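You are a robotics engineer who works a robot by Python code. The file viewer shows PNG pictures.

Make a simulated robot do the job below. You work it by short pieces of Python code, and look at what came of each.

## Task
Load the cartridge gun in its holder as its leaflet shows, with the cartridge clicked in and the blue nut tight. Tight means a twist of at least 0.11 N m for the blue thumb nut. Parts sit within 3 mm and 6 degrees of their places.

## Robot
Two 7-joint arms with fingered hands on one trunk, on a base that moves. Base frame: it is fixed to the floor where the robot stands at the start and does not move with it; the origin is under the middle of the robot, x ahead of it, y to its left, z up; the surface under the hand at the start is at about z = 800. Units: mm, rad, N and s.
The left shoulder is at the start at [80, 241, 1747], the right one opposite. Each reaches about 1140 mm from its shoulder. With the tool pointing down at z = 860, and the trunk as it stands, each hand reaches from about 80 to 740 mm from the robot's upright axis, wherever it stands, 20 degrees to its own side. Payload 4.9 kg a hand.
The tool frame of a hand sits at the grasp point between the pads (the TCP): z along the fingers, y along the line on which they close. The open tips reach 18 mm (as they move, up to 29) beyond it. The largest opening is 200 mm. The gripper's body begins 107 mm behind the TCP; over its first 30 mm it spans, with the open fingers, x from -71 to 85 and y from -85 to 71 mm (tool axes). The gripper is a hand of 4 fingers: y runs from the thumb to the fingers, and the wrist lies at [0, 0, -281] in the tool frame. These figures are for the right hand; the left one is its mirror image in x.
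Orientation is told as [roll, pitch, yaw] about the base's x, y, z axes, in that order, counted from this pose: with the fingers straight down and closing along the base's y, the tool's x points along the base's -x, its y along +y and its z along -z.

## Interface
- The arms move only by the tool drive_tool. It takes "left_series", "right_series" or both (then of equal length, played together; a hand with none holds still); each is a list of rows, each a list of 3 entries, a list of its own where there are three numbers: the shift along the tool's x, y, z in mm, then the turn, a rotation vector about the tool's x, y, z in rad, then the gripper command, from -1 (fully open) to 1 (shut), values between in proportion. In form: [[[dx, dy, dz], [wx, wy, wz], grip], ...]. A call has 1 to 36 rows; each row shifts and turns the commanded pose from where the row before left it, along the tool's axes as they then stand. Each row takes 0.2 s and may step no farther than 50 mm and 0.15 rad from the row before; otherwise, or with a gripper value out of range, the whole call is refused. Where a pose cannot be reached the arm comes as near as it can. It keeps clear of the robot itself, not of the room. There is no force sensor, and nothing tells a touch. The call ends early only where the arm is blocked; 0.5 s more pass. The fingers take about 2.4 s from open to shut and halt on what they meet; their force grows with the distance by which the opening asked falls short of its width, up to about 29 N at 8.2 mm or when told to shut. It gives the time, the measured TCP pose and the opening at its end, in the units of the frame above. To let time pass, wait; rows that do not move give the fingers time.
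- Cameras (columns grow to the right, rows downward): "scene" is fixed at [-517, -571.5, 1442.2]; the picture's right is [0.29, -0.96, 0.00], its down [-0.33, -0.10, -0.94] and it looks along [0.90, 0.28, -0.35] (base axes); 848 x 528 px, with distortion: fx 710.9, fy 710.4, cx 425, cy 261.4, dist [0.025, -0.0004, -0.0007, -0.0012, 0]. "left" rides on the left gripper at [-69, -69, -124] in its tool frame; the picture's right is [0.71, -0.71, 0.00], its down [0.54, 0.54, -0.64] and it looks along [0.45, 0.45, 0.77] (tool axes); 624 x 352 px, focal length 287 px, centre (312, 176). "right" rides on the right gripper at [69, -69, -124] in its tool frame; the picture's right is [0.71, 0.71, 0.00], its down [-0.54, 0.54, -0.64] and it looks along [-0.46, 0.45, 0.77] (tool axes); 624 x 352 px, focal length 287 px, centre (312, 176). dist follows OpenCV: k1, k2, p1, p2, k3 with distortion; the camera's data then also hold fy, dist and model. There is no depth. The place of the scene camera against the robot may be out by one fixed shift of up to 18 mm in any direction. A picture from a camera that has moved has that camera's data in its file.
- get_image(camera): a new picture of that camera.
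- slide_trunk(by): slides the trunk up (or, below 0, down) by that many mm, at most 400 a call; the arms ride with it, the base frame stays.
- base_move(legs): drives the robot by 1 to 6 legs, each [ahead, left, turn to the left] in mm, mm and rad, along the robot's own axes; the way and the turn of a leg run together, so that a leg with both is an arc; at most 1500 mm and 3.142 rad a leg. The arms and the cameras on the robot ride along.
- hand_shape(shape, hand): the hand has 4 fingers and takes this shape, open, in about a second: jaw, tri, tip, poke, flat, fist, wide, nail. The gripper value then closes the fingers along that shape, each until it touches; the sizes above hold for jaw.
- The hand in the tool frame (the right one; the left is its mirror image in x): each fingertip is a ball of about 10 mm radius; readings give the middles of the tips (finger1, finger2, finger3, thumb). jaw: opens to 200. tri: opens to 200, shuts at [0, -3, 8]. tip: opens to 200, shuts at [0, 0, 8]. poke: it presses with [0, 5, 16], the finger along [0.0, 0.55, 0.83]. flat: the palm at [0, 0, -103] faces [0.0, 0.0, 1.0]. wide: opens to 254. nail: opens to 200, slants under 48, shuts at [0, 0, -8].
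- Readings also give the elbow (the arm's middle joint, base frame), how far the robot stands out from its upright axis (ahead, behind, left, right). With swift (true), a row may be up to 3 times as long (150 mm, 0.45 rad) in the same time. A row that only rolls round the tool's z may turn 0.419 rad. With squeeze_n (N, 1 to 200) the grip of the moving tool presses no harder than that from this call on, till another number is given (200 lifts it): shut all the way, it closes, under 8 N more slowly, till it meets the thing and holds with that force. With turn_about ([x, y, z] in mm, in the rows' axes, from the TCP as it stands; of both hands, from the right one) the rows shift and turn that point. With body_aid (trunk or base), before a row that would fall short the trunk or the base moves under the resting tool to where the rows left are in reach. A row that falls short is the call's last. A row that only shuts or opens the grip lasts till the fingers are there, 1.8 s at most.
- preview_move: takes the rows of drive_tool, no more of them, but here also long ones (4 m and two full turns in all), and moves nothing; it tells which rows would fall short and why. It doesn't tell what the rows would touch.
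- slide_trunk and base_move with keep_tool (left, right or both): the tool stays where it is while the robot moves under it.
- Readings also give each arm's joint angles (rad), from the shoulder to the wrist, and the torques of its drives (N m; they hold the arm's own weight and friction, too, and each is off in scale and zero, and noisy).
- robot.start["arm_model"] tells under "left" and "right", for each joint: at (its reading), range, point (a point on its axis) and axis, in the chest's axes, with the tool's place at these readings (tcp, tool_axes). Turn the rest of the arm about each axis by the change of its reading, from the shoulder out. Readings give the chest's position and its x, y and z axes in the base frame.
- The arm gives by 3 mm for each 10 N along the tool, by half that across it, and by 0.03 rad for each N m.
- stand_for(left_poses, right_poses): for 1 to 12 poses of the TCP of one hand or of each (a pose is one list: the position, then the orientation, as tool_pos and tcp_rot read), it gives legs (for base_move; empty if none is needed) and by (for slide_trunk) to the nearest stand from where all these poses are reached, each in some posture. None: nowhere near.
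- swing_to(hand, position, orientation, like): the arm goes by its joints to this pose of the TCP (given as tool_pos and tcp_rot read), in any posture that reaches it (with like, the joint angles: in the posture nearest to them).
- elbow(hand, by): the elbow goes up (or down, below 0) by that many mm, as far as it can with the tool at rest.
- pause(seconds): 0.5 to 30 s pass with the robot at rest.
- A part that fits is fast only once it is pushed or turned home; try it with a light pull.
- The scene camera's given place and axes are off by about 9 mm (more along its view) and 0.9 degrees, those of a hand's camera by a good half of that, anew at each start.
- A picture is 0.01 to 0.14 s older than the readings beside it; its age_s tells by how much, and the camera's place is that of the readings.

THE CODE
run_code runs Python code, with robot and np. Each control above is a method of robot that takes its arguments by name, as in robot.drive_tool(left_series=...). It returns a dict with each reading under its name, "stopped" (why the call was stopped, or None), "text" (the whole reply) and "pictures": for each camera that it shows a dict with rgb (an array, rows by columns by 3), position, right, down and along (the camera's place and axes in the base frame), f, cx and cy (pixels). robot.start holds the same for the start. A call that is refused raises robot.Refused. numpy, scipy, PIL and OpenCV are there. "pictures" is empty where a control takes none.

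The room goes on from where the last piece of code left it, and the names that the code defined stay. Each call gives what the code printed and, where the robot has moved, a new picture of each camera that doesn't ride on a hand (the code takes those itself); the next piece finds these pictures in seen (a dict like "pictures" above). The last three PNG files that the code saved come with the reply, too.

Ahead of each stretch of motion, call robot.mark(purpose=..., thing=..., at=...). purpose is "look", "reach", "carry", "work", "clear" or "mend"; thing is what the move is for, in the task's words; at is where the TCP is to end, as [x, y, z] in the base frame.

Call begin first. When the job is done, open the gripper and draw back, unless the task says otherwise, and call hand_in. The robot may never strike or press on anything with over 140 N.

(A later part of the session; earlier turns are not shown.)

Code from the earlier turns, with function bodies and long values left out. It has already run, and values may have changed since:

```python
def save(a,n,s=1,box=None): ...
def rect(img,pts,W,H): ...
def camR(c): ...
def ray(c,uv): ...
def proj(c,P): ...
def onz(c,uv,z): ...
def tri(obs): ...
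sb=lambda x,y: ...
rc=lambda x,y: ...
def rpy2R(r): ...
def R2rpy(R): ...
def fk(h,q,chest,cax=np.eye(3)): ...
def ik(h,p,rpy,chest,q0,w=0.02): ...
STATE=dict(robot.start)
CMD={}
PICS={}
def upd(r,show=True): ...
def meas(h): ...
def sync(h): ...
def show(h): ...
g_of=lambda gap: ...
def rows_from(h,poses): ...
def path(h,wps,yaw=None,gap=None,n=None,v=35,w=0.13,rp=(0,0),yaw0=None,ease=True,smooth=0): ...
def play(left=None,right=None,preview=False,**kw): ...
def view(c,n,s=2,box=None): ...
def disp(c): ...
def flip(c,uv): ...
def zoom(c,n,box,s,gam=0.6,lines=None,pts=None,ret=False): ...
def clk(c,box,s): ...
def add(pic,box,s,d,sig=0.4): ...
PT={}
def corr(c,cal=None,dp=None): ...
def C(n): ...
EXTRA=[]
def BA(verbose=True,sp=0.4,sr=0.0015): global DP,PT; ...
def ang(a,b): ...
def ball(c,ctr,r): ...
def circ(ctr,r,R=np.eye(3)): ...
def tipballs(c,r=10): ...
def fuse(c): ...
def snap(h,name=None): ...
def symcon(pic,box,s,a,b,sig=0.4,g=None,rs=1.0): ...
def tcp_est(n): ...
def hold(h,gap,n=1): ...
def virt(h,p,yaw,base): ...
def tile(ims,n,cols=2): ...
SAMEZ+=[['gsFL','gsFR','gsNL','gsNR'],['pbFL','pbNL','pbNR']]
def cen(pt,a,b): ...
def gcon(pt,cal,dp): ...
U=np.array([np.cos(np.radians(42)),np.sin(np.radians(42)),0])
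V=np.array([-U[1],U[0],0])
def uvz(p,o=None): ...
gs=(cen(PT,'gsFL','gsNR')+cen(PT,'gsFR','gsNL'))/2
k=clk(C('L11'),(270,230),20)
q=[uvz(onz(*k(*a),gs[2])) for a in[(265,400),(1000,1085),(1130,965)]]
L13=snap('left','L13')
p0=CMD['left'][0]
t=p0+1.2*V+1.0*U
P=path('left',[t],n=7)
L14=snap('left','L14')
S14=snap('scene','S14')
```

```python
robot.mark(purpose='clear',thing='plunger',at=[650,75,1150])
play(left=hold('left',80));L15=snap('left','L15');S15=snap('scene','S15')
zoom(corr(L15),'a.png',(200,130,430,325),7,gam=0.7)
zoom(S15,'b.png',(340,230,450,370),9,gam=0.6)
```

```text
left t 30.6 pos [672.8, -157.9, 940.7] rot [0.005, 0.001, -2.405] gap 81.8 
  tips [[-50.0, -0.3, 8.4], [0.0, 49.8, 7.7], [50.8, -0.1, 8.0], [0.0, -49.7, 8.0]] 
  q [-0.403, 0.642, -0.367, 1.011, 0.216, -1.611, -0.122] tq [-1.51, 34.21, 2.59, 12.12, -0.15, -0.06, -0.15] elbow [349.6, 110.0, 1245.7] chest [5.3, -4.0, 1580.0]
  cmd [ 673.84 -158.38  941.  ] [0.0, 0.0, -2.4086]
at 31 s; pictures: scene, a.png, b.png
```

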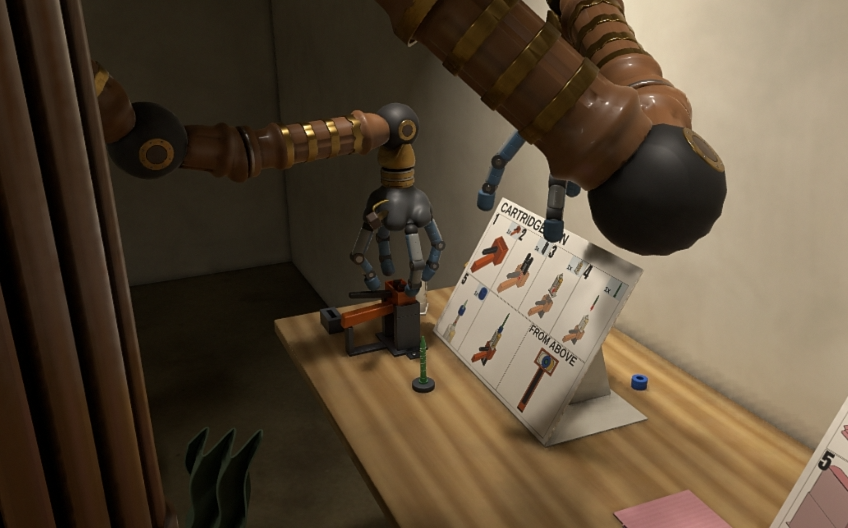

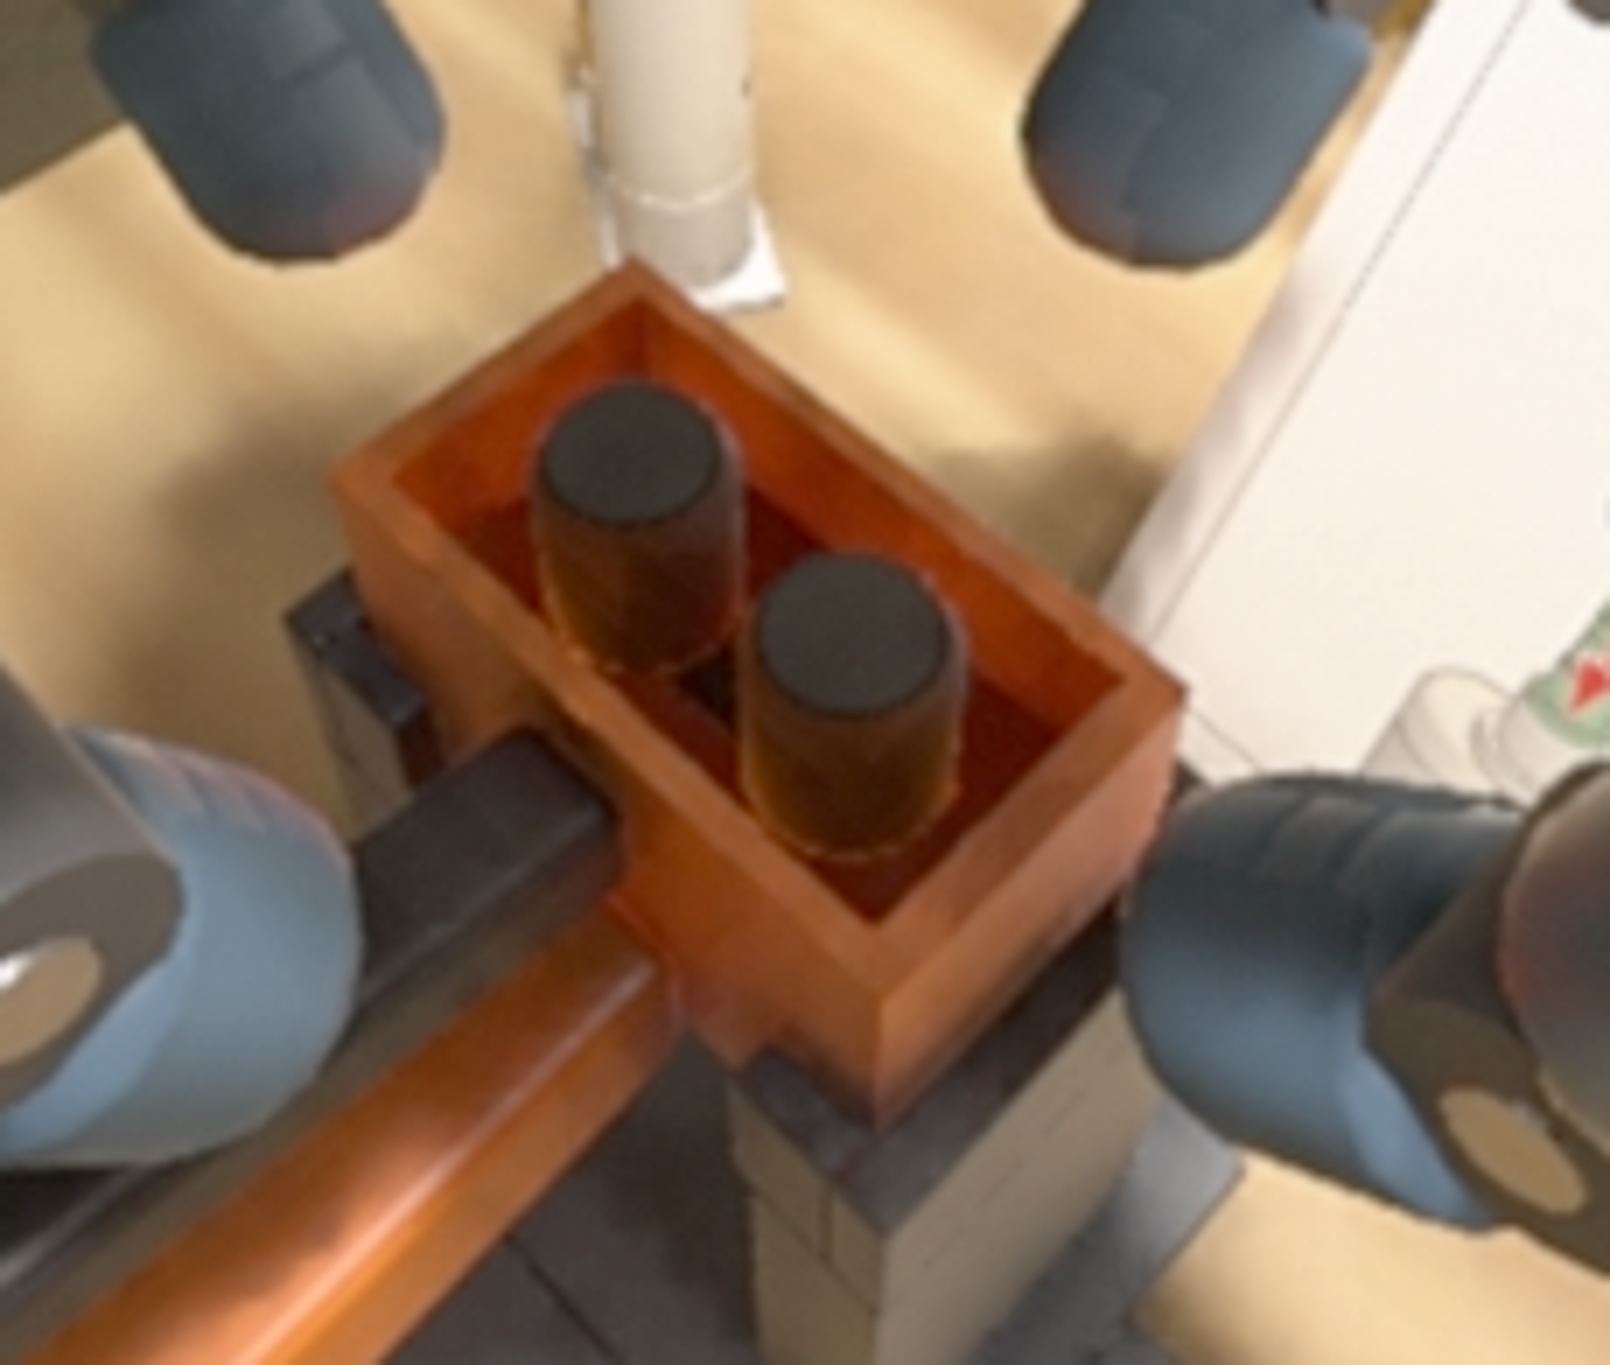

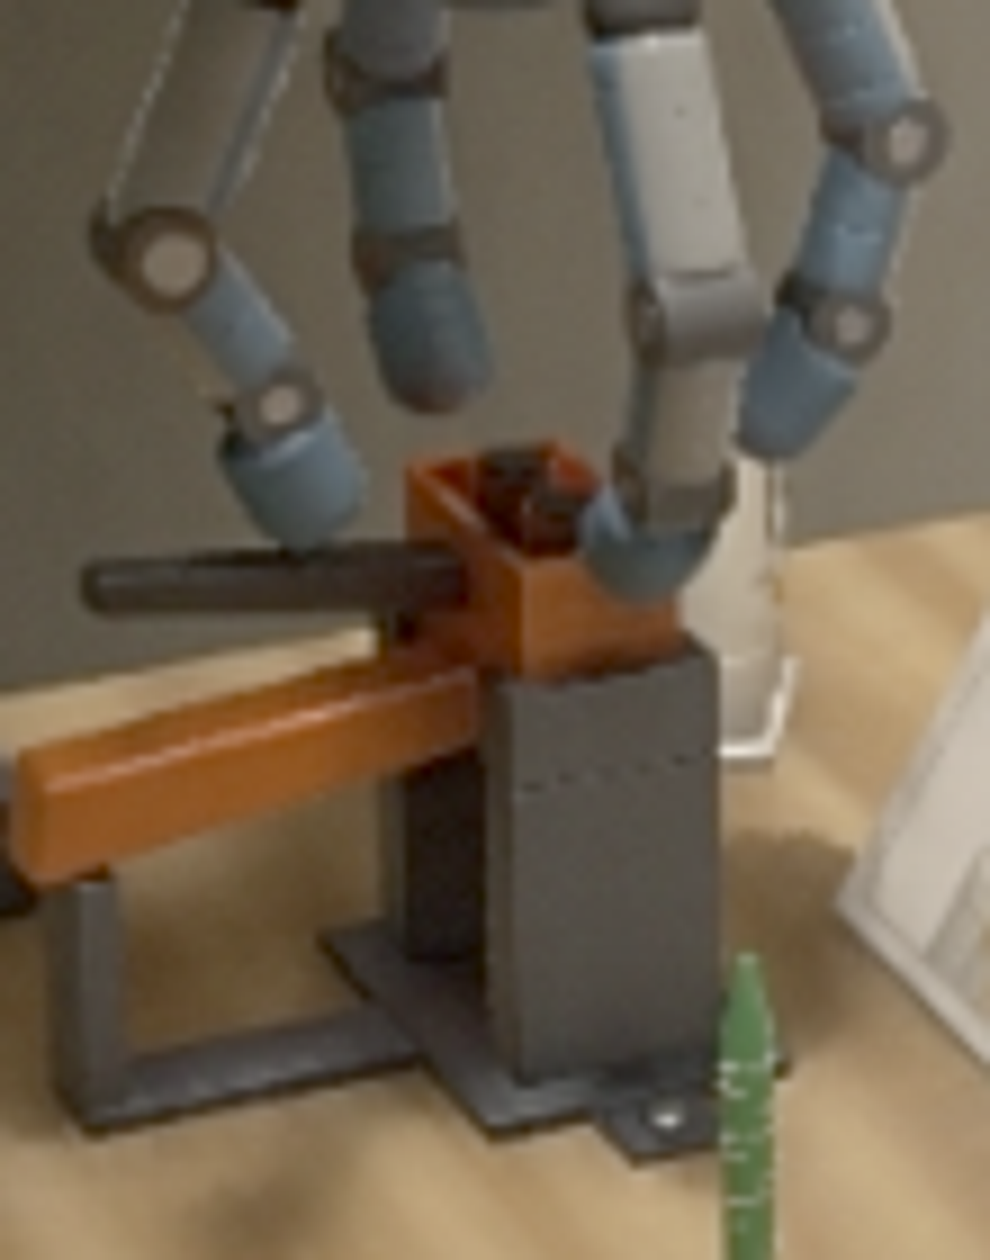

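```python
add('L15',(200,130),7,dict(gunFL=(327,477),gunFR=(632,255),gunNR=(1190,690),gunNL=(880,997),inFL=(390,482),inFR=(640,297),inNR=(1128,683),inNL=(873,925),hdF=(631,451),hdN=(855,632),flNR=(785,298),flFL=(572,92)),0.35)
add('S15',(340,230),9,dict(hdF=(513,458),hdN=(553,495)),0.8)
SAMEZ[0]+=['inFR'];SAMEZ+=[['hdF','hdN']]
def gcon2(pt,cal,dp):
    c=cen(pt,'inFL','inNR');return np.r_[(c-cen(pt,'inFR','inNL'))[:2]/0.15,(np.linalg.norm(pt['hdF']-pt['hdN'])-25.3)/0.3,(pt['hdF'][2]-921)/3]
EXTRA.append(gcon2)
BA(verbose=['gun','in','hd','fl','cart','noz','screw'],sp=0.7,sr=0.002)
for a,b in[('gunNL','gunFL'),('gunNR','gunFR'),('inNL','inFL'),('inNR','inFR'),('inNL','inNR'),('inFL','inFR'),('flNL','flFL'),('flNL','flNR'),('hdN','hdF')]:print(a,b,ang(a,b))
sync('right')
p0=CMD['left'][0]
PL=path('left',[p0+[0,0,70],(655,0,1090),(650,80,1110)],yaw=-220,gap=200,smooth=2,n=16)
PR=path('right',[(610,-270,1140)],yaw=-45,gap=150,n=16)
play(left=PL,right=PR,preview=True)
for dz in(0,-60,-100):
    ch=np.array(STATE['chest position'])+[0,0,dz];print('dz',dz)
    for n,p,y in[('cart',(830,-147,880),-80),('carthi',(830,-147,1030),-80),('gun',(673,-157,1030),-228),('noz',(526,-246,875),-138),('nozhi',(560,-220,1110),-138),('nut',(638,-609,810),-4),('nuthi',(600,-400,1130),40),('nuthi',(673,-157,1130),80)]:
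        q,e,Pj=ik('right',np.array(p),[0,0,np.radians(y)],ch,np.array([-.8,.3,1.2,1.2,-.3,-1.5,-1.4-np.radians(y)]));print(n,q,round(e,1),Pj[3])
```

```text
cost 73.09015584891728 510
left [-4.7   0.67  8.47] [-0.17  0.43  0.55] sd [0.4  1.2  1.39] [0.15 0.13 0.09]
right [-1.56  1.43 -4.3 ] [ 0.01  0.39 -0.1 ] sd [0.62 2.11 1.61] [0.19 0.15 0.18]
scene [6.84 0.29 9.72] [-0.18 -0.14  0.81] sd [3.79 4.27 4.51] [0.17 0.16 0.22]
carttip [ 831.02 -148.52  905.82] sd [1.13 0.66 1.88]
flFL [ 856.87 -129.83  800.72] sd [1.24 0.71 2.01]
flNL [ 801.34 -139.36  800.72] sd [1.   0.7  2.01]
flNR [ 806.21 -166.77  800.73] sd [1.04 0.68 2.01]
gunFL [ 686.29 -122.03  917.24] sd [0.67 0.33 1.73]
gunFR [ 710.23 -148.54  917.41] sd [0.8  0.39 1.73]
gunNL [ 637.58 -165.97  917.31] sd [0.62 0.34 1.73]
gunNR [ 660.89 -192.79  917.29] sd [0.64 0.39 1.73]
hdF [ 682.75 -148.73  923.34] sd [1.12 0.37 1.99]
hdN [ 664.21 -166.04  923.34] sd [1.08 0.38 2.  ]
inFL [ 685.47 -127.53  917.31] sd [0.67 0.33 1.73]
inFR [ 704.99 -149.25  917.35] sd [0.75 0.38 1.73]
inNL [ 642.81 -165.77  917.36] sd [0.62 0.34 1.73]
inNR [ 662.24 -187.56  917.34] sd [0.65 0.38 1.73]
nozbase [ 526.38 -247.8   807.11] sd [1.55 1.3  2.41]
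noztip [ 526.08 -248.17  893.67] sd [1.45 1.29 2.19]
screw [ 624.32 -199.55  802.64] sd [1.88 1.32 2.32]
screw2 [ 720.63 -116.05  802.67] sd [0.91 0.74 2.32]
  resid L7 gunNL [0.14 0.9 ]
  resid L15 flFL [-0.01 -1.07]
gunNL gunFL (np.float64(42.05), np.float64(65.6))
gunNR gunFR (np.float64(41.89), np.float64(66.28))
inNL inFL (np.float64(41.87), np.float64(57.3))
inNR inFR (np.float64(41.87), np.float64(57.41))
inNL inNR (np.float64(-48.28), np.float64(29.2))
inFL inFR (np.float64(-48.06), np.float64(29.2))
flNL flFL (np.float64(9.74), np.float64(56.35))
flNL flNR (np.float64(-79.91), np.float64(27.84))
hdN hdF (np.float64(43.02), np.float64(25.36))
right hand would fall short: row 10, 11, 12, 13, 14, 15, 16 (row 10: joint 1 at its end (1 is at the shoulder); short by 18.0 mm and 0.052 rad; the last pose is in reach with the trunk moved by 100.0 mm; with body_aid the robot looks for a place from which the rows are in reach)
left fingertips at the last pose, as now bent (base frame): [[611.0, 112.0, 1101.0], [617.0, 42.0, 1101.0], [688.0, 47.0, 1101.0], [681.0, 117.0, 1101.0]]
right fingertips at the last pose, as now bent (base frame): [[532.0, -191.0, 1132.0], [686.0, -191.0, 1132.0], [686.0, -345.0, 1132.0], [532.0, -346.0, 1132.0]]
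dz 0
cart [-0.22  0.98  0.8   0.25 -0.7  -1.16 -0.14] 0.6 [ 464.22 -184.88 1354.81]
carthi [-0.48  0.88  0.82  0.95 -0.6  -1.63 -0.34] 0.0 [ 417.58 -102.23 1319.  ]
gun [-0.8   0.53  0.93  1.61 -0.44 -1.91  2.2 ] 0.0 [ 277.08  -89.14 1206.93]
noz [-0.99 -0.04  0.96  1.75  0.04 -1.73  0.87] 0.0 [ 111.92 -257.82 1133.09]
nozhi [-1.13  0.7   1.46  2.05 -0.79 -2.01  0.14] 0.0 [ 244.12    4.62 1242.68]
nut [ 0.22  0.67  0.92  0.77 -0.54 -1.27 -2.34] 0.0 [ 364.62 -338.84 1247.11]
nuthi [-0.6   0.58  1.13  1.9  -0.62 -2.01 -3.  ] 23.8 [ 316.49 -126.87 1216.41]
nuthi [-0.61  0.47  0.58  1.74 -0.3  -2.01 -3.  ] 34.2 [ 284.28 -128.22 1197.05]
dz -60
cart [-0.4   0.88  0.84  0.69 -0.62 -1.41 -0.28] 0.0 [ 427.09 -129.37 1258.41]
carthi [-0.5   0.91  0.8   1.06 -0.61 -1.75 -0.37] 0.0 [ 420.88  -91.58 1269.36]
gun [-0.82  0.61  0.96  1.69 -0.54 -2.01  2.11] 0.0 [ 294.6   -63.9  1168.31]
noz [-0.99 -0.01  0.99  1.88  0.01 -1.87  0.84] 0.0 [ 119.38 -247.66 1073.43]
nozhi [-1.08  0.87  1.43  2.11 -0.99 -2.01 -0.01] 0.0 [ 279.31   43.98 1236.83]
nut [ 0.13  0.64  0.93  1.   -0.51 -1.44 -2.38] 0.0 [ 362.74 -311.25 1178.71]
nuthi [-0.62  0.67  1.12  1.94 -0.75 -2.01 -3.  ] 41.3 [ 339.26 -103.19 1180.92]
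nuthi [-0.68  0.52  0.64  1.8  -0.39 -2.01 -3.  ] 55.3 [ 290.18 -103.81 1148.38]
dz -100
cart [-0.44  0.87  0.84  0.83 -0.6  -1.52 -0.31] 0.0 [ 419.99 -114.78 1215.77]
carthi [-0.5   0.94  0.78  1.11 -0.62 -1.82 -0.38] 0.0 [ 425.78  -86.24 1239.49]
gun [-0.89  0.74  1.1   1.73 -0.72 -2.01  1.98] 0.0 [ 309.68  -20.27 1164.31]
noz [-1.    0.03  1.02  1.95 -0.02 -1.97  0.8 ] 0.0 [ 129.45 -233.2  1034.45]
nozhi [-1.06  0.97  1.4   2.13 -1.11 -2.01 -0.08] 0.0 [ 299.77   62.03 1232.92]
nut [ 0.09  0.64  0.93  1.12 -0.5  -1.54 -2.39] 0.0 [ 364.11 -300.92 1137.88]
nuthi [-0.63  0.74  1.1   1.95 -0.85 -2.01 -3.  ] 51.8 [ 358.43  -87.11 1163.76]
nuthi [-0.73  0.57  0.68  1.83 -0.47 -2.01 -3.  ] 68.2 [ 297.14  -82.29 1121.15]
at 31 s; pictures: scene
```

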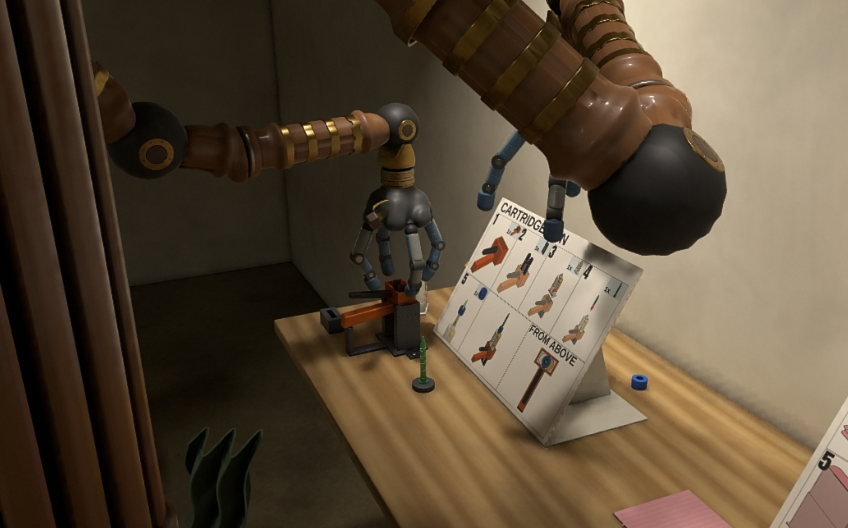

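```python
def prev(h,P):
    r=robot.preview_move(**{h+'_series':rows_from(h,P)});return r
for w in [[(500,-280,1020),(700,-190,1010),(830,-147,980)],[(480,-280,990),(700,-190,990),(830,-147,960)],[(450,-260,1010),(700,-170,1010),(830,-147,960)],[(520,-250,1050),(700,-170,1010),(830,-147,960)],[(830,-147,960)]]:
    P=path('right',w,yaw=-80,gap=150,smooth=2);r=prev('right',P);print(w,len(P),'\n',r['text'].split('\n')[0])
print(r.keys())
print(robot.stand_for(right_poses=[[830,-147,880,0,0,-1.4],[830,-147,1030,0,0,-1.4],[673,-157,1030,0,0,2.3],[673,-157,975,0,0,2.3]])['text'])
```

```text
[(500, -280, 1020), (700, -190, 1010), (830, -147, 980)] 22 
 right hand would fall short: row 11, 12, 13, 14, 15, 16, 17, 18, 19, 20, 21, 22 (row 11: joint 1 at its end (1 is at the shoulder); short by 30.0 mm and 0.07 rad; the last pose is in reach with the trunk moved by -50.0 mm; with body_aid the robot looks for a place from which the rows are in reach)
[(480, -280, 990), (700, -190, 990), (830, -147, 960)] 23 
 right hand would fall short: row 12, 13, 14, 15, 16, 17, 18, 19, 20, 21, 22, 23 (row 12: joint 1 at its end (1 is at the shoulder); short by 24.0 mm and 0.052 rad; the last pose is in reach with the trunk moved by -100.0 mm; with body_aid the robot looks for a place from which the rows are in reach)
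[(450, -260, 1010), (700, -170, 1010), (830, -147, 960)] 24 
 right hand would fall short: row 12, 13, 14, 15, 16, 17, 18, 19, 20, 21, 22, 23, 24 (row 12: joint 1, 6 at its end (1 is at the shoulder); short by 7.0 mm and 0.017 rad; the last pose is in reach with the trunk moved by -100.0 mm; with body_aid the robot looks for a place from which the rows are in reach)
[(520, -250, 1050), (700, -170, 1010), (830, -147, 960)] 22 
 right hand would fall short: row 10, 11, 12, 13, 14, 15, 16, 17, 18, 19, 20, 21, 22 (row 10: joint 1, 6 at its end (1 is at the shoulder); short by 24.0 mm and 0.052 rad; the last pose is in reach with the trunk moved by -100.0 mm; with body_aid the robot looks for a place from which the rows are in reach)
[(830, -147, 960)] 20 
 right hand would fall short: row 7, 8, 9, 10, 11, 12, 13, 14, 15, 16, 17, 18, 19, 20 (row 7: joint 1 at its end (1 is at the shoulder); short by 7.0 mm and 0.017 rad; the last pose is in reach with the trunk moved by -100.0 mm; with body_aid the robot looks for a place from which the rows are in reach)
dict_keys(['stopped', 'text', 'right hand would fall short', 'right fingertips at the last pose, as now bent (base frame)', 'pictures'])
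legs: [[75.0, 0.0, 0.0], [0.0, 0.0, 0.262]]
by: -100.0
at 31 s; pictures: scene
```

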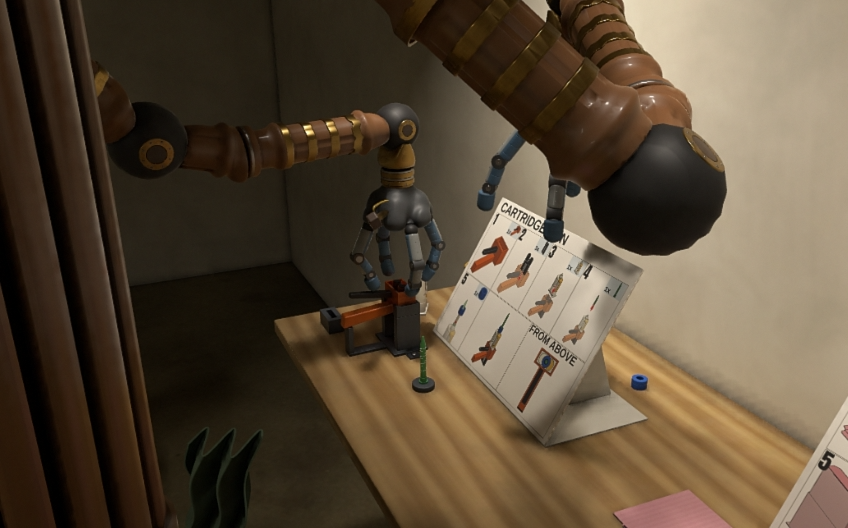

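```python
ch=np.array(STATE['chest position']);qa=np.array(STATE['right_joint angles']);print(qa)
for tgt,y,q0 in[((800,-165,1130),-80,[0.1,.75,0,1.15,0,-1.9,0]),((800,-165,1130),-80,[0.5,.8,-.6,1.15,.4,-1.9,0]),((800,-165,1130),-80,[-.3,.8,.6,1.15,-.4,-1.9,0]),((815,-155,1080),-80,[0.3,.8,-.3,1.15,.2,-1.9,0])]:
    qb,e,Pj=ik('right',np.array(tgt),[0,0,np.radians(y)],ch,np.array(q0));print('target',tgt,qb,round(e,1),'elbow',Pj[3])
    for u in np.linspace(0,1,9):
        p,R,Pj=fk('right',qa+(qb-qa)*u,ch);tips=np.array([p+R@t for t in[(110,0,18),(-110,0,18),(0,110,18),(0,-110,18)]])
        print('  ',round(u,2),p.round(),'tilt',round(np.degrees(np.arccos(-R[2,2]))),'low tip',tips[:,2].min().round(),'elbow',Pj[3].round())
```

```text
[-1.52 -0.85  1.66  2.18  0.98 -2.02 -1.19]
target (800, -165, 1130) [-0.06  0.73 -0.07  1.26  0.06 -2.   -0.03] 0.0 elbow [ 410.64 -217.91 1277.51]
code33:7: RuntimeWarning: invalid value encountered in arccos
  print('  ',round(u,2),p.round(),'tilt',round(np.degrees(np.arccos(-R[2,2]))),'low tip',tips[:,2].min().round(),'elbow',Pj[3].round())
Traceback (most recent call last):
  File "code33", line 7, in <module>
    print('  ',round(u,2),p.round(),'tilt',round(np.degrees(np.arccos(-R[2,2]))),'low tip',tips[:,2].min().round(),'elbow',Pj[3].round())
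                                           ~~~~~^^^^^^^^^^^^^^^^^^^^^^^^^^^^^^^^
ValueError: cannot convert float NaN to integer
at 31 s; pictures: none, as the robot has not moved
```

```python
def simswing(qa,qb,ch,n=9):
    for u in np.linspace(0,1,n):
        p,R,Pj=fk('right',qa+(qb-qa)*u,ch);tips=np.array([p+R@t for t in[(110,0,18),(-110,0,18),(0,110,18),(0,-110,18)]])
        print('  ',round(u,2),p.round(),'tilt',round(np.degrees(np.arccos(np.clip(-R[2,2],-1,1)))),'yaw',round(np.degrees(R2rpy(R)[2])),'low tip',tips[:,2].min().round(),'elbow',Pj[3].round())
for tgt,y,q0 in[((800,-165,1130),-80,[0.1,.75,0,1.15,0,-1.9,0]),((800,-165,1130),-80,[0.5,.8,-.6,1.15,.4,-1.9,0]),((800,-165,1130),-80,[-.3,.8,.6,1.15,-.4,-1.9,0]),((815,-155,1080),-80,[0.3,.8,-.3,1.15,.2,-1.9,0])]:
    qb,e,Pj=ik('right',np.array(tgt),[0,0,np.radians(y)],ch,np.array(q0));print('target',tgt,qb,round(e,1),'elbow',Pj[3])
    simswing(qa,qb,ch)
```

```text
target (800, -165, 1130) [-0.06  0.73 -0.07  1.26  0.06 -2.   -0.03] 0.0 elbow [ 410.64 -217.91 1277.51]
   0.0 [ 472. -472. 1167.] tilt 0 yaw 0 low tip 1148.0 elbow [ 104. -582. 1289.]
   0.12 [ 416. -432. 1046.] tilt 12 yaw -16 low tip 1007.0 elbow [  59. -512. 1223.]
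   0.25 [ 382. -348.  957.] tilt 22 yaw -29 low tip 901.0 elbow [  43. -426. 1173.]
   0.38 [ 384. -244.  908.] tilt 29 yaw -38 low tip 840.0 elbow [  59. -338. 1143.]
   0.5 [ 427. -146.  899.] tilt 32 yaw -47 low tip 826.0 elbow [ 105. -261. 1133.]
   0.62 [504. -77. 924.] tilt 31 yaw -54 low tip 853.0 elbow [ 174. -205. 1143.]
   0.75 [602. -53. 975.] tilt 24 yaw -61 low tip 913.0 elbow [ 256. -179. 1172.]
   0.88 [ 706.  -82. 1044.] tilt 14 yaw -69 low tip 1000.0 elbow [ 339. -184. 1218.]
   1.0 [ 800. -165. 1130.] tilt 0 yaw -80 low tip 1112.0 elbow [ 411. -218. 1278.]
target (800, -165, 1130) [ 0.23  0.81 -0.6   1.26  0.46 -1.94  0.21] 0.0 elbow [ 423.83 -298.29 1297.23]
   0.0 [ 472. -472. 1167.] tilt 0 yaw 0 low tip 1148.0 elbow [ 104. -582. 1289.]
   0.12 [ 398. -404. 1033.] tilt 16 yaw -16 low tip 989.0 elbow [  50. -505. 1219.]
   0.25 [ 358. -284.  950.] tilt 29 yaw -26 low tip 884.0 elbow [  33. -411. 1168.]
   0.38 [ 368. -151.  921.] tilt 38 yaw -34 low tip 842.0 elbow [  56. -318. 1139.]
   0.5 [424. -40. 937.] tilt 42 yaw -40 low tip 852.0 elbow [ 115. -243. 1133.]
   0.62 [512.  24. 980.] tilt 39 yaw -47 low tip 897.0 elbow [ 197. -201. 1149.]
   0.75 [ 614.   28. 1031.] tilt 31 yaw -55 low tip 960.0 elbow [ 286. -198. 1184.]
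   0.88 [ 715.  -35. 1081.] tilt 17 yaw -66 low tip 1031.0 elbow [ 366. -233. 1235.]
   1.0 [ 800. -165. 1130.] tilt 0 yaw -80 low tip 1112.0 elbow [ 424. -298. 1297.]
target (800, -165, 1130) [-0.38  0.78  0.48  1.26 -0.35 -1.96 -0.29] 0.0 elbow [ 404.51 -134.47 1289.06]
   0.0 [ 472. -472. 1167.] tilt 0 yaw 0 low tip 1148.0 elbow [ 104. -582. 1289.]
   0.12 [ 439. -451. 1059.] tilt 8 yaw -16 low tip 1028.0 elbow [  70. -513. 1223.]
   0.25 [ 417. -394.  971.] tilt 14 yaw -30 low tip 927.0 elbow [  58. -429. 1173.]
   0.38 [ 420. -315.  912.] tilt 20 yaw -41 low tip 858.0 elbow [  73. -342. 1143.]
   0.5 [ 454. -230.  888.] tilt 22 yaw -50 low tip 830.0 elbow [ 113. -260. 1133.]
   0.62 [ 519. -160.  900.] tilt 22 yaw -58 low tip 843.0 elbow [ 174. -193. 1144.]
   0.75 [ 607. -121.  947.] tilt 18 yaw -64 low tip 896.0 elbow [ 249. -148. 1175.]
   0.88 [ 706. -121. 1024.] tilt 11 yaw -71 low tip 987.0 elbow [ 329. -128. 1224.]
   1.0 [ 800. -165. 1130.] tilt 0 yaw -80 low tip 1112.0 elbow [ 405. -134. 1289.]
target (815, -155, 1080) [ 0.07  0.76 -0.35  1.12  0.25 -1.85  0.09] 0.0 elbow [ 418.27 -250.16 1285.23]
   0.0 [ 472. -472. 1167.] tilt 0 yaw 0 low tip 1148.0 elbow [ 104. -582. 1289.]
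   0.12 [ 410. -420. 1033.] tilt 14 yaw -16 low tip 992.0 elbow [  55. -509. 1221.]
   0.25 [ 371. -318.  939.] tilt 26 yaw -29 low tip 878.0 elbow [  38. -419. 1171.]
   0.38 [ 375. -196.  892.] tilt 34 yaw -38 low tip 817.0 elbow [  57. -329. 1141.]
   0.5 [423. -86. 888.] tilt 37 yaw -45 low tip 808.0 elbow [ 108. -252. 1133.]
   0.62 [505. -14. 915.] tilt 35 yaw -52 low tip 837.0 elbow [ 183. -202. 1145.]
   0.75 [608.   4. 961.] tilt 28 yaw -60 low tip 893.0 elbow [ 268. -185. 1177.]
   0.88 [ 717.  -42. 1016.] tilt 16 yaw -68 low tip 968.0 elbow [ 351. -202. 1225.]
   1.0 [ 815. -155. 1080.] tilt 0 yaw -80 low tip 1062.0 elbow [ 418. -250. 1285.]
at 31 s; pictures: none, as the robot has not moved
```

```python
R16=snap('right','R16');CMD['right']=tuple(R16['tcp'])
p0=CMD['left'][0]
PL=path('left',[p0+[0,0,65],(650,-20,1060),(630,85,1065)],yaw=-212,gap=200,smooth=2,n=15)
PR=path('right',[(500,-295,1020)],yaw=-25,gap=160,n=15)
r=play(left=PL,right=PR,preview=True)
assert r['text'].startswith('every row')
robot.mark(purpose='reach',thing='cartridge',at=[831,-148,880])
play(left=PL,right=PR);L16=snap('left','L16');R17=snap('right','R17')
view(L16,'a.png',2.5);view(R17,'b.png',2.5)
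ch=np.array(STATE['chest position']);qa=np.array(STATE['right_joint angles'])
for tgt,y,q0 in[((600,-235,1025),-45,[0,.25,0,1.7,0,-1.95,-.6]),((600,-235,1025),-45,[-.5,.25,.5,1.7,0,-1.95,-.6]),((660,-215,1030),-50,[-.3,.35,.3,1.6,0,-1.95,-.6])]:
    qb,e,Pj=ik('right',np.array(tgt),[0,0,np.radians(y)],ch,np.array(q0));print('target',tgt,qb,round(e,1),'elbow',Pj[3])
    simswing(qa,qb,ch,7)
```

```text
every row is in reach
left fingertips at the last pose, as now bent (base frame): [[587.0, 111.0, 1056.0], [603.0, 42.0, 1056.0], [673.0, 58.0, 1056.0], [655.0, 126.0, 1056.0]]
right fingertips at the last pose, as now bent (base frame): [[401.0, -247.0, 1012.0], [545.0, -195.0, 1012.0], [598.0, -339.0, 1012.0], [453.0, -393.0, 1012.0]]
left t 34.6 pos [629.6, 85.3, 1064.6] rot [0.003, -0.001, 2.585] gap 199.9 
  tips [[-108.4, 0.4, 8.0], [0.3, 110.7, 7.8], [109.8, 0.3, 8.3], [0.6, -110.2, 7.4]] 
  q [0.457, 0.52, -0.986, 1.763, 0.48, -2.018, -1.443] tq [-1.85, 24.31, 6.85, 10.55, -0.21, -0.11, -0.13] elbow [312.2, 316.4, 1199.7] chest [5.2, -2.3, 1577.7]
  cmd [ 630.   85. 1065.] [0.0, 0.0, 2.5831]
right t 34.6 pos [498.8, -292.8, 1018.9] rot [0.002, -0.001, -0.438] gap 157.8 
  tips [[89.4, -0.3, 8.0], [-0.4, 88.9, 8.3], [-89.7, -0.4, 8.1], [-0.3, -90.0, 8.1]] 
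  q [-1.688, -0.703, 1.325, 2.103, 0.702, -1.819, -0.49] tq [0.28, -15.35, 8.88, 11.16, -0.03, -0.07, 0.06] elbow [154.2, -517.4, 1232.2] chest [5.2, -2.3, 1577.7]
  cmd [ 500. -295. 1020.] [0.0, 0.0, -0.4363]
target (600, -235, 1025) [ 0.83  0.35 -1.03  1.84  0.33 -2.01 -0.47] 0.1 elbow [ 224.8  -344.67 1166.47]
   0.0 [ 498. -292. 1025.] tilt 0 yaw -25 low tip 1006.0 elbow [ 154. -515. 1232.]
   0.17 [ 368. -238.  930.] tilt 14 yaw -33 low tip 885.0 elbow [  52. -445. 1180.]
   0.33 [ 324. -127.  908.] tilt 24 yaw -36 low tip 846.0 elbow [  18. -345. 1146.]
   0.5 [371. -37. 936.] tilt 28 yaw -36 low tip 871.0 elbow [  49. -262. 1131.]
   0.67 [467. -21. 982.] tilt 24 yaw -36 low tip 926.0 elbow [ 121. -230. 1131.]
   0.83 [ 559.  -91. 1017.] tilt 15 yaw -40 low tip 979.0 elbow [ 193. -262. 1144.]
   1.0 [ 600. -235. 1025.] tilt 0 yaw -45 low tip 1007.0 elbow [ 225. -345. 1166.]
target (600, -235, 1025) [-0.86  0.35  1.04  1.84 -0.33 -2.01 -1.09] 0.1 elbow [ 222.9  -132.01 1166.51]
   0.0 [ 498. -292. 1025.] tilt 0 yaw -25 low tip 1006.0 elbow [ 154. -515. 1232.]
   0.17 [ 488. -288.  987.] tilt 0 yaw -29 low tip 968.0 elbow [ 116. -456. 1186.]
   0.33 [ 486. -274.  961.] tilt 0 yaw -33 low tip 942.0 elbow [  97. -386. 1154.]
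   0.5 [ 497. -255.  951.] tilt 1 yaw -36 low tip 932.0 elbow [ 100. -311. 1136.]
   0.67 [ 521. -238.  958.] tilt 1 yaw -39 low tip 938.0 elbow [ 123. -240. 1131.]
   0.83 [ 556. -229.  983.] tilt 1 yaw -42 low tip 963.0 elbow [ 166. -178. 1142.]
   1.0 [ 600. -235. 1025.] tilt 0 yaw -45 low tip 1007.0 elbow [ 223. -132. 1167.]
target (660, -215, 1030) [-0.31  0.36  0.34  1.67 -0.12 -2.01 -0.76] 0.0 elbow [ 268.93 -195.59 1173.38]
   0.0 [ 498. -292. 1025.] tilt 0 yaw -25 low tip 1006.0 elbow [ 154. -515. 1232.]
   0.17 [ 445. -280.  954.] tilt 6 yaw -32 low tip 925.0 elbow [  95. -454. 1184.]
   0.33 [ 422. -239.  912.] tilt 10 yaw -37 low tip 875.0 elbow [  69. -377. 1151.]
   0.5 [ 438. -190.  900.] tilt 12 yaw -40 low tip 860.0 elbow [  80. -299. 1133.]
   0.67 [ 492. -159.  917.] tilt 11 yaw -43 low tip 879.0 elbow [ 124. -236. 1131.]
   0.83 [ 573. -164.  961.] tilt 7 yaw -46 low tip 930.0 elbow [ 191. -199. 1145.]
   1.0 [ 660. -215. 1030.] tilt 0 yaw -50 low tip 1012.0 elbow [ 269. -196. 1173.]
at 35 s; pictures: scene, a.png, b.png
```

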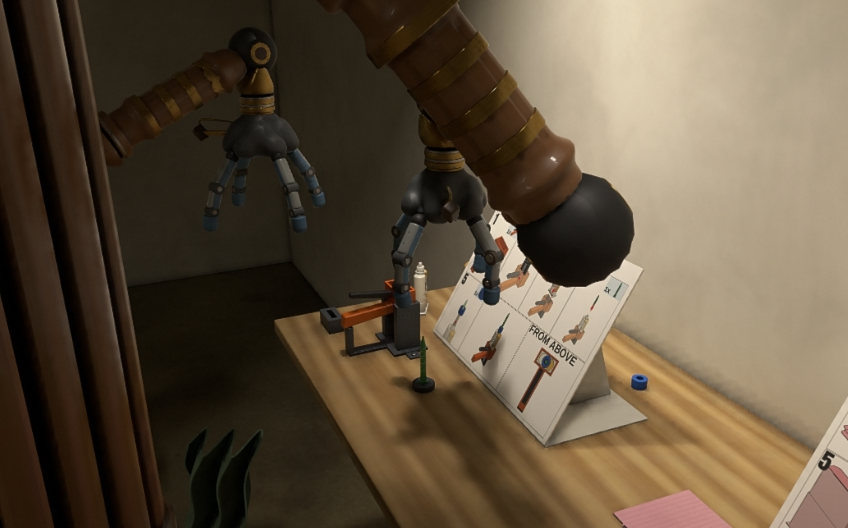

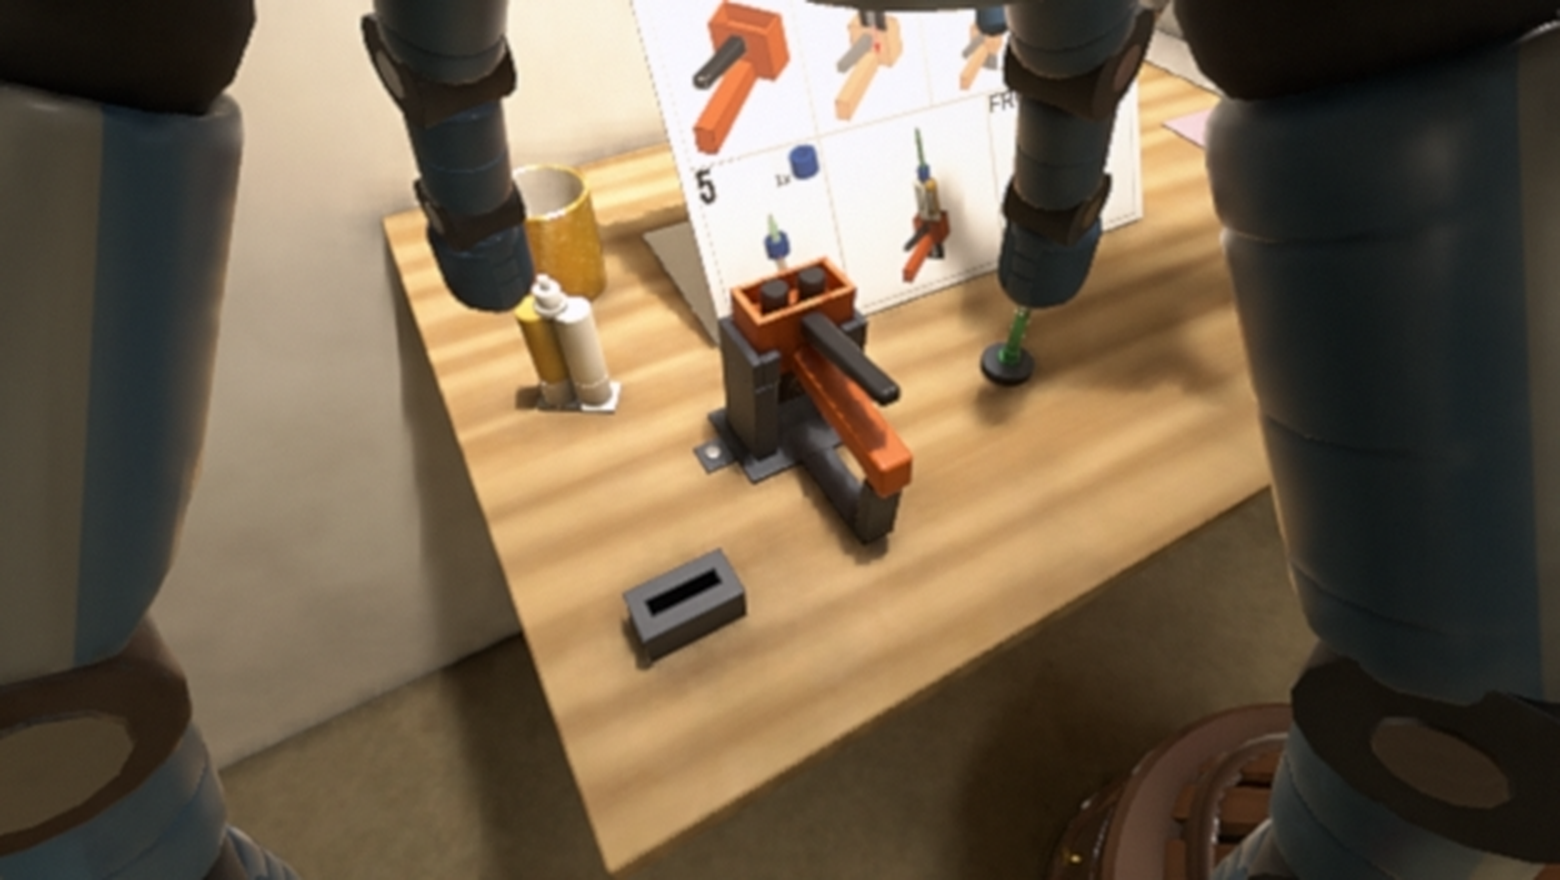

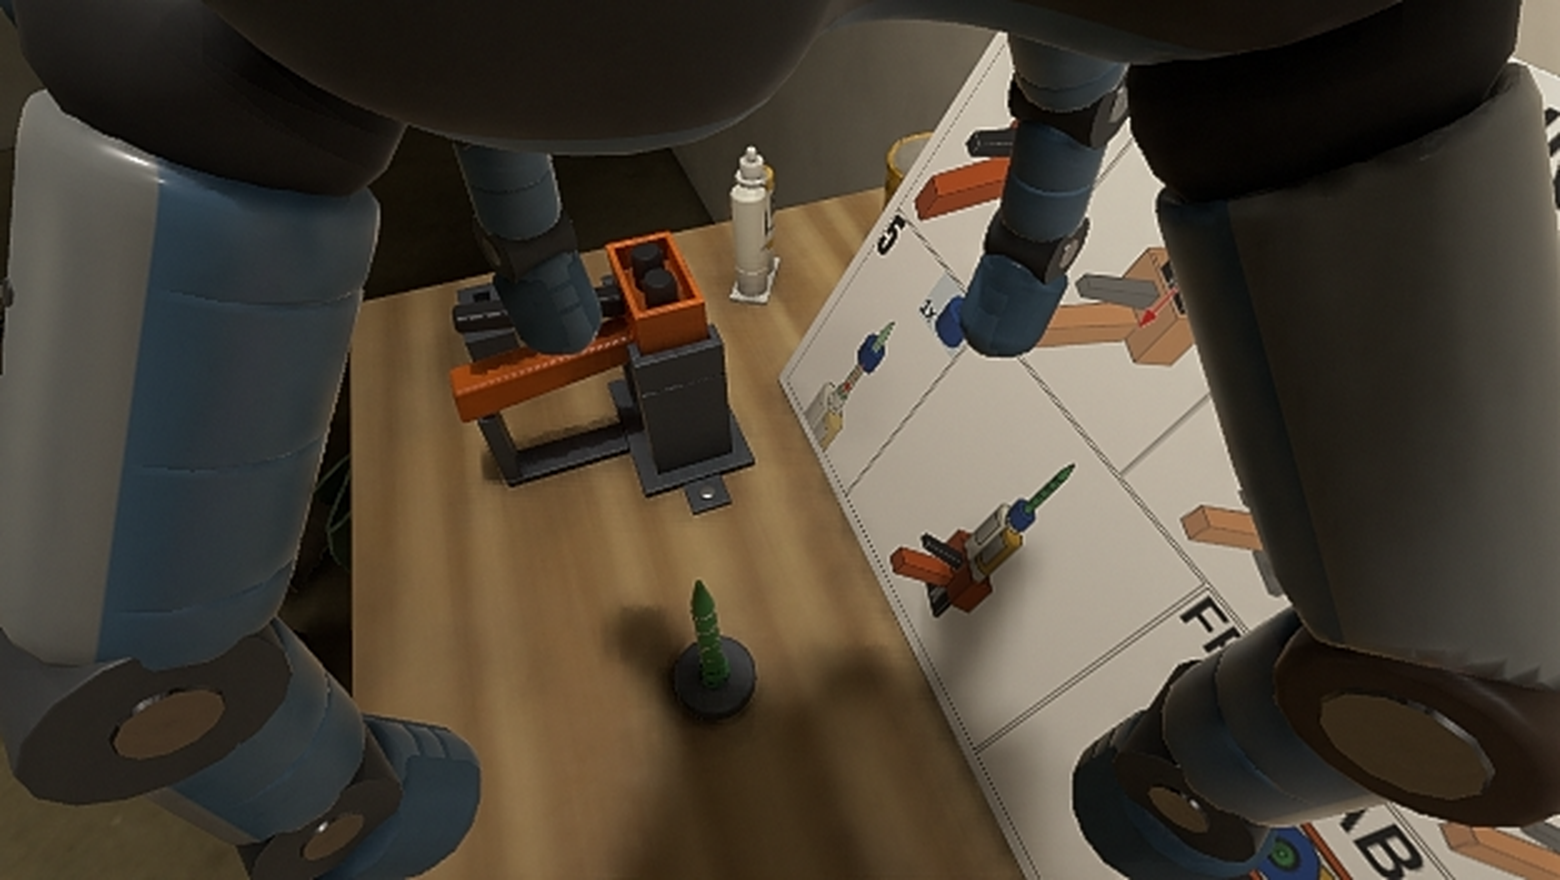

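```python
r=upd(robot.elbow(hand='right',by=-110));show('right');print(r['text'].split('\n')[0])
P=path('right',[(690,-190,1010),(831,-148,970)],yaw=-80,gap=150,smooth=2);r=prev('right',P);print(r['text'])
ch=np.array(STATE['chest position']);qa=np.array(STATE['right_joint angles'])
for tgt,y,q0 in[((600,-235,1025),-45,[0,.25,0,1.7,0,-1.95,-.6]),((600,-235,1025),-45,[-.5,.25,.5,1.7,0,-1.95,-.6]),((660,-215,1030),-50,[-.3,.35,.3,1.6,0,-1.95,-.6]),((750,-175,1030),-65,[0,.55,0,1.3,0,-1.9,-.3])]:
    qb,e,Pj=ik('right',np.array(tgt),[0,0,np.radians(y)],ch,np.array(q0));print('target',tgt,qb,round(e,1),'elbow',Pj[3])
    simswing(qa,qb,ch,7)
```

```text
right t 36.0 pos [500.4, -293.3, 1020.7] rot [0.005, 0.0, -0.437] gap 157.8 
  tips [[89.4, -0.3, 8.0], [-0.4, 88.9, 8.3], [-89.7, -0.4, 8.1], [-0.3, -90.0, 8.1]] 
  q [-1.587, -0.414, 1.435, 2.1, 0.457, -1.991, -0.771] tq [-0.09, -9.84, 5.73, 12.7, -0.07, -0.23, 0.05] elbow [122.8, -414.5, 1165.9] chest [4.9, -0.3, 1577.6]
  cmd [ 500. -295. 1020.] [0.0, 0.0, -0.4363]
t: 36.0
right hand would fall short: row 3, 4, 5, 6, 7, 8, 9, 10, 11, 12, 13, 14 (row 3: joint 1 at its end (1 is at the shoulder); short by 8.0 mm and 0.017 rad; another posture of the arm reaches the last pose; with body_aid the robot looks for a place from which the rows are in reach)
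right fingertips at the last pose, as now bent (base frame): [[815.0, -59.0, 962.0], [918.0, -131.0, 962.0], [846.0, -234.0, 962.0], [742.0, -162.0, 962.0]]
target (600, -235, 1025) [ 0.83  0.35 -1.03  1.84  0.33 -2.01 -0.47] 0.1 elbow [ 224.38 -343.22 1166.47]
   0.0 [ 499. -289. 1025.] tilt 0 yaw -25 low tip 1006.0 elbow [ 125. -413. 1167.]
   0.17 [ 428. -219.  962.] tilt 11 yaw -30 low tip 924.0 elbow [  74. -350. 1144.]
   0.33 [ 418. -133.  953.] tilt 18 yaw -32 low tip 904.0 elbow [  71. -282. 1132.]
   0.5 [463. -75. 979.] tilt 21 yaw -34 low tip 929.0 elbow [ 109. -237. 1130.]
   0.67 [ 529.  -73. 1014.] tilt 18 yaw -36 low tip 971.0 elbow [ 165. -232. 1137.]
   0.83 [ 585. -129. 1035.] tilt 11 yaw -40 low tip 1001.0 elbow [ 211. -272. 1150.]
   1.0 [ 600. -235. 1025.] tilt 0 yaw -45 low tip 1007.0 elbow [ 224. -343. 1166.]
target (600, -235, 1025) [-0.85  0.35  1.04  1.84 -0.34 -2.01 -1.09] 0.1 elbow [ 223.3  -130.57 1166.51]
   0.0 [ 499. -289. 1025.] tilt 0 yaw -25 low tip 1006.0 elbow [ 125. -413. 1167.]
   0.17 [ 491. -280.  996.] tilt 1 yaw -29 low tip 976.0 elbow [ 109. -360. 1147.]
   0.33 [ 493. -265.  977.] tilt 2 yaw -33 low tip 955.0 elbow [ 106. -306. 1135.]
   0.5 [ 505. -248.  970.] tilt 3 yaw -36 low tip 948.0 elbow [ 118. -252. 1131.]
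   0.67 [ 528. -235.  976.] tilt 2 yaw -39 low tip 953.0 elbow [ 142. -203. 1135.]
   0.83 [ 561. -229.  994.] tilt 2 yaw -42 low tip 973.0 elbow [ 178. -161. 1147.]
   1.0 [ 600. -235. 1025.] tilt 0 yaw -45 low tip 1007.0 elbow [ 223. -131. 1167.]
target (660, -215, 1030) [-0.3   0.36  0.34  1.67 -0.12 -2.01 -0.76] 0.0 elbow [ 269.   -194.25 1173.39]
   0.0 [ 499. -289. 1025.] tilt 0 yaw -25 low tip 1006.0 elbow [ 125. -413. 1167.]
   0.17 [ 467. -263.  972.] tilt 5 yaw -31 low tip 944.0 elbow [  97. -358. 1146.]
   0.33 [ 460. -224.  943.] tilt 9 yaw -36 low tip 908.0 elbow [  94. -299. 1134.]
   0.5 [ 481. -187.  937.] tilt 11 yaw -39 low tip 899.0 elbow [ 115. -247. 1131.]
   0.67 [ 528. -167.  951.] tilt 10 yaw -43 low tip 915.0 elbow [ 155. -208. 1137.]
   0.83 [ 592. -174.  983.] tilt 6 yaw -46 low tip 953.0 elbow [ 210. -189. 1151.]
   1.0 [ 660. -215. 1030.] tilt 0 yaw -50 low tip 1012.0 elbow [ 269. -194. 1173.]
target (750, -175, 1030) [-0.07  0.55 -0.04  1.35  0.02 -1.89 -0.33] 0.0 elbow [ 347.82 -218.57 1218.51]
   0.0 [ 499. -289. 1025.] tilt 0 yaw -25 low tip 1006.0 elbow [ 125. -413. 1167.]
   0.17 [ 456. -232.  949.] tilt 9 yaw -34 low tip 913.0 elbow [  96. -342. 1142.]
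   0.33 [ 453. -157.  913.] tilt 16 yaw -41 low tip 865.0 elbow [ 102. -270. 1131.]
   0.5 [494. -93. 911.] tilt 18 yaw -47 low tip 860.0 elbow [ 142. -212. 1134.]
   0.67 [570. -65. 937.] tilt 16 yaw -52 low tip 889.0 elbow [ 206. -180. 1151.]
   0.83 [662. -90. 979.] tilt 10 yaw -58 low tip 942.0 elbow [ 279. -181. 1180.]
   1.0 [ 750. -175. 1030.] tilt 0 yaw -65 low tip 1012.0 elbow [ 348. -219. 1219.]
at 36 s; pictures: scene
```

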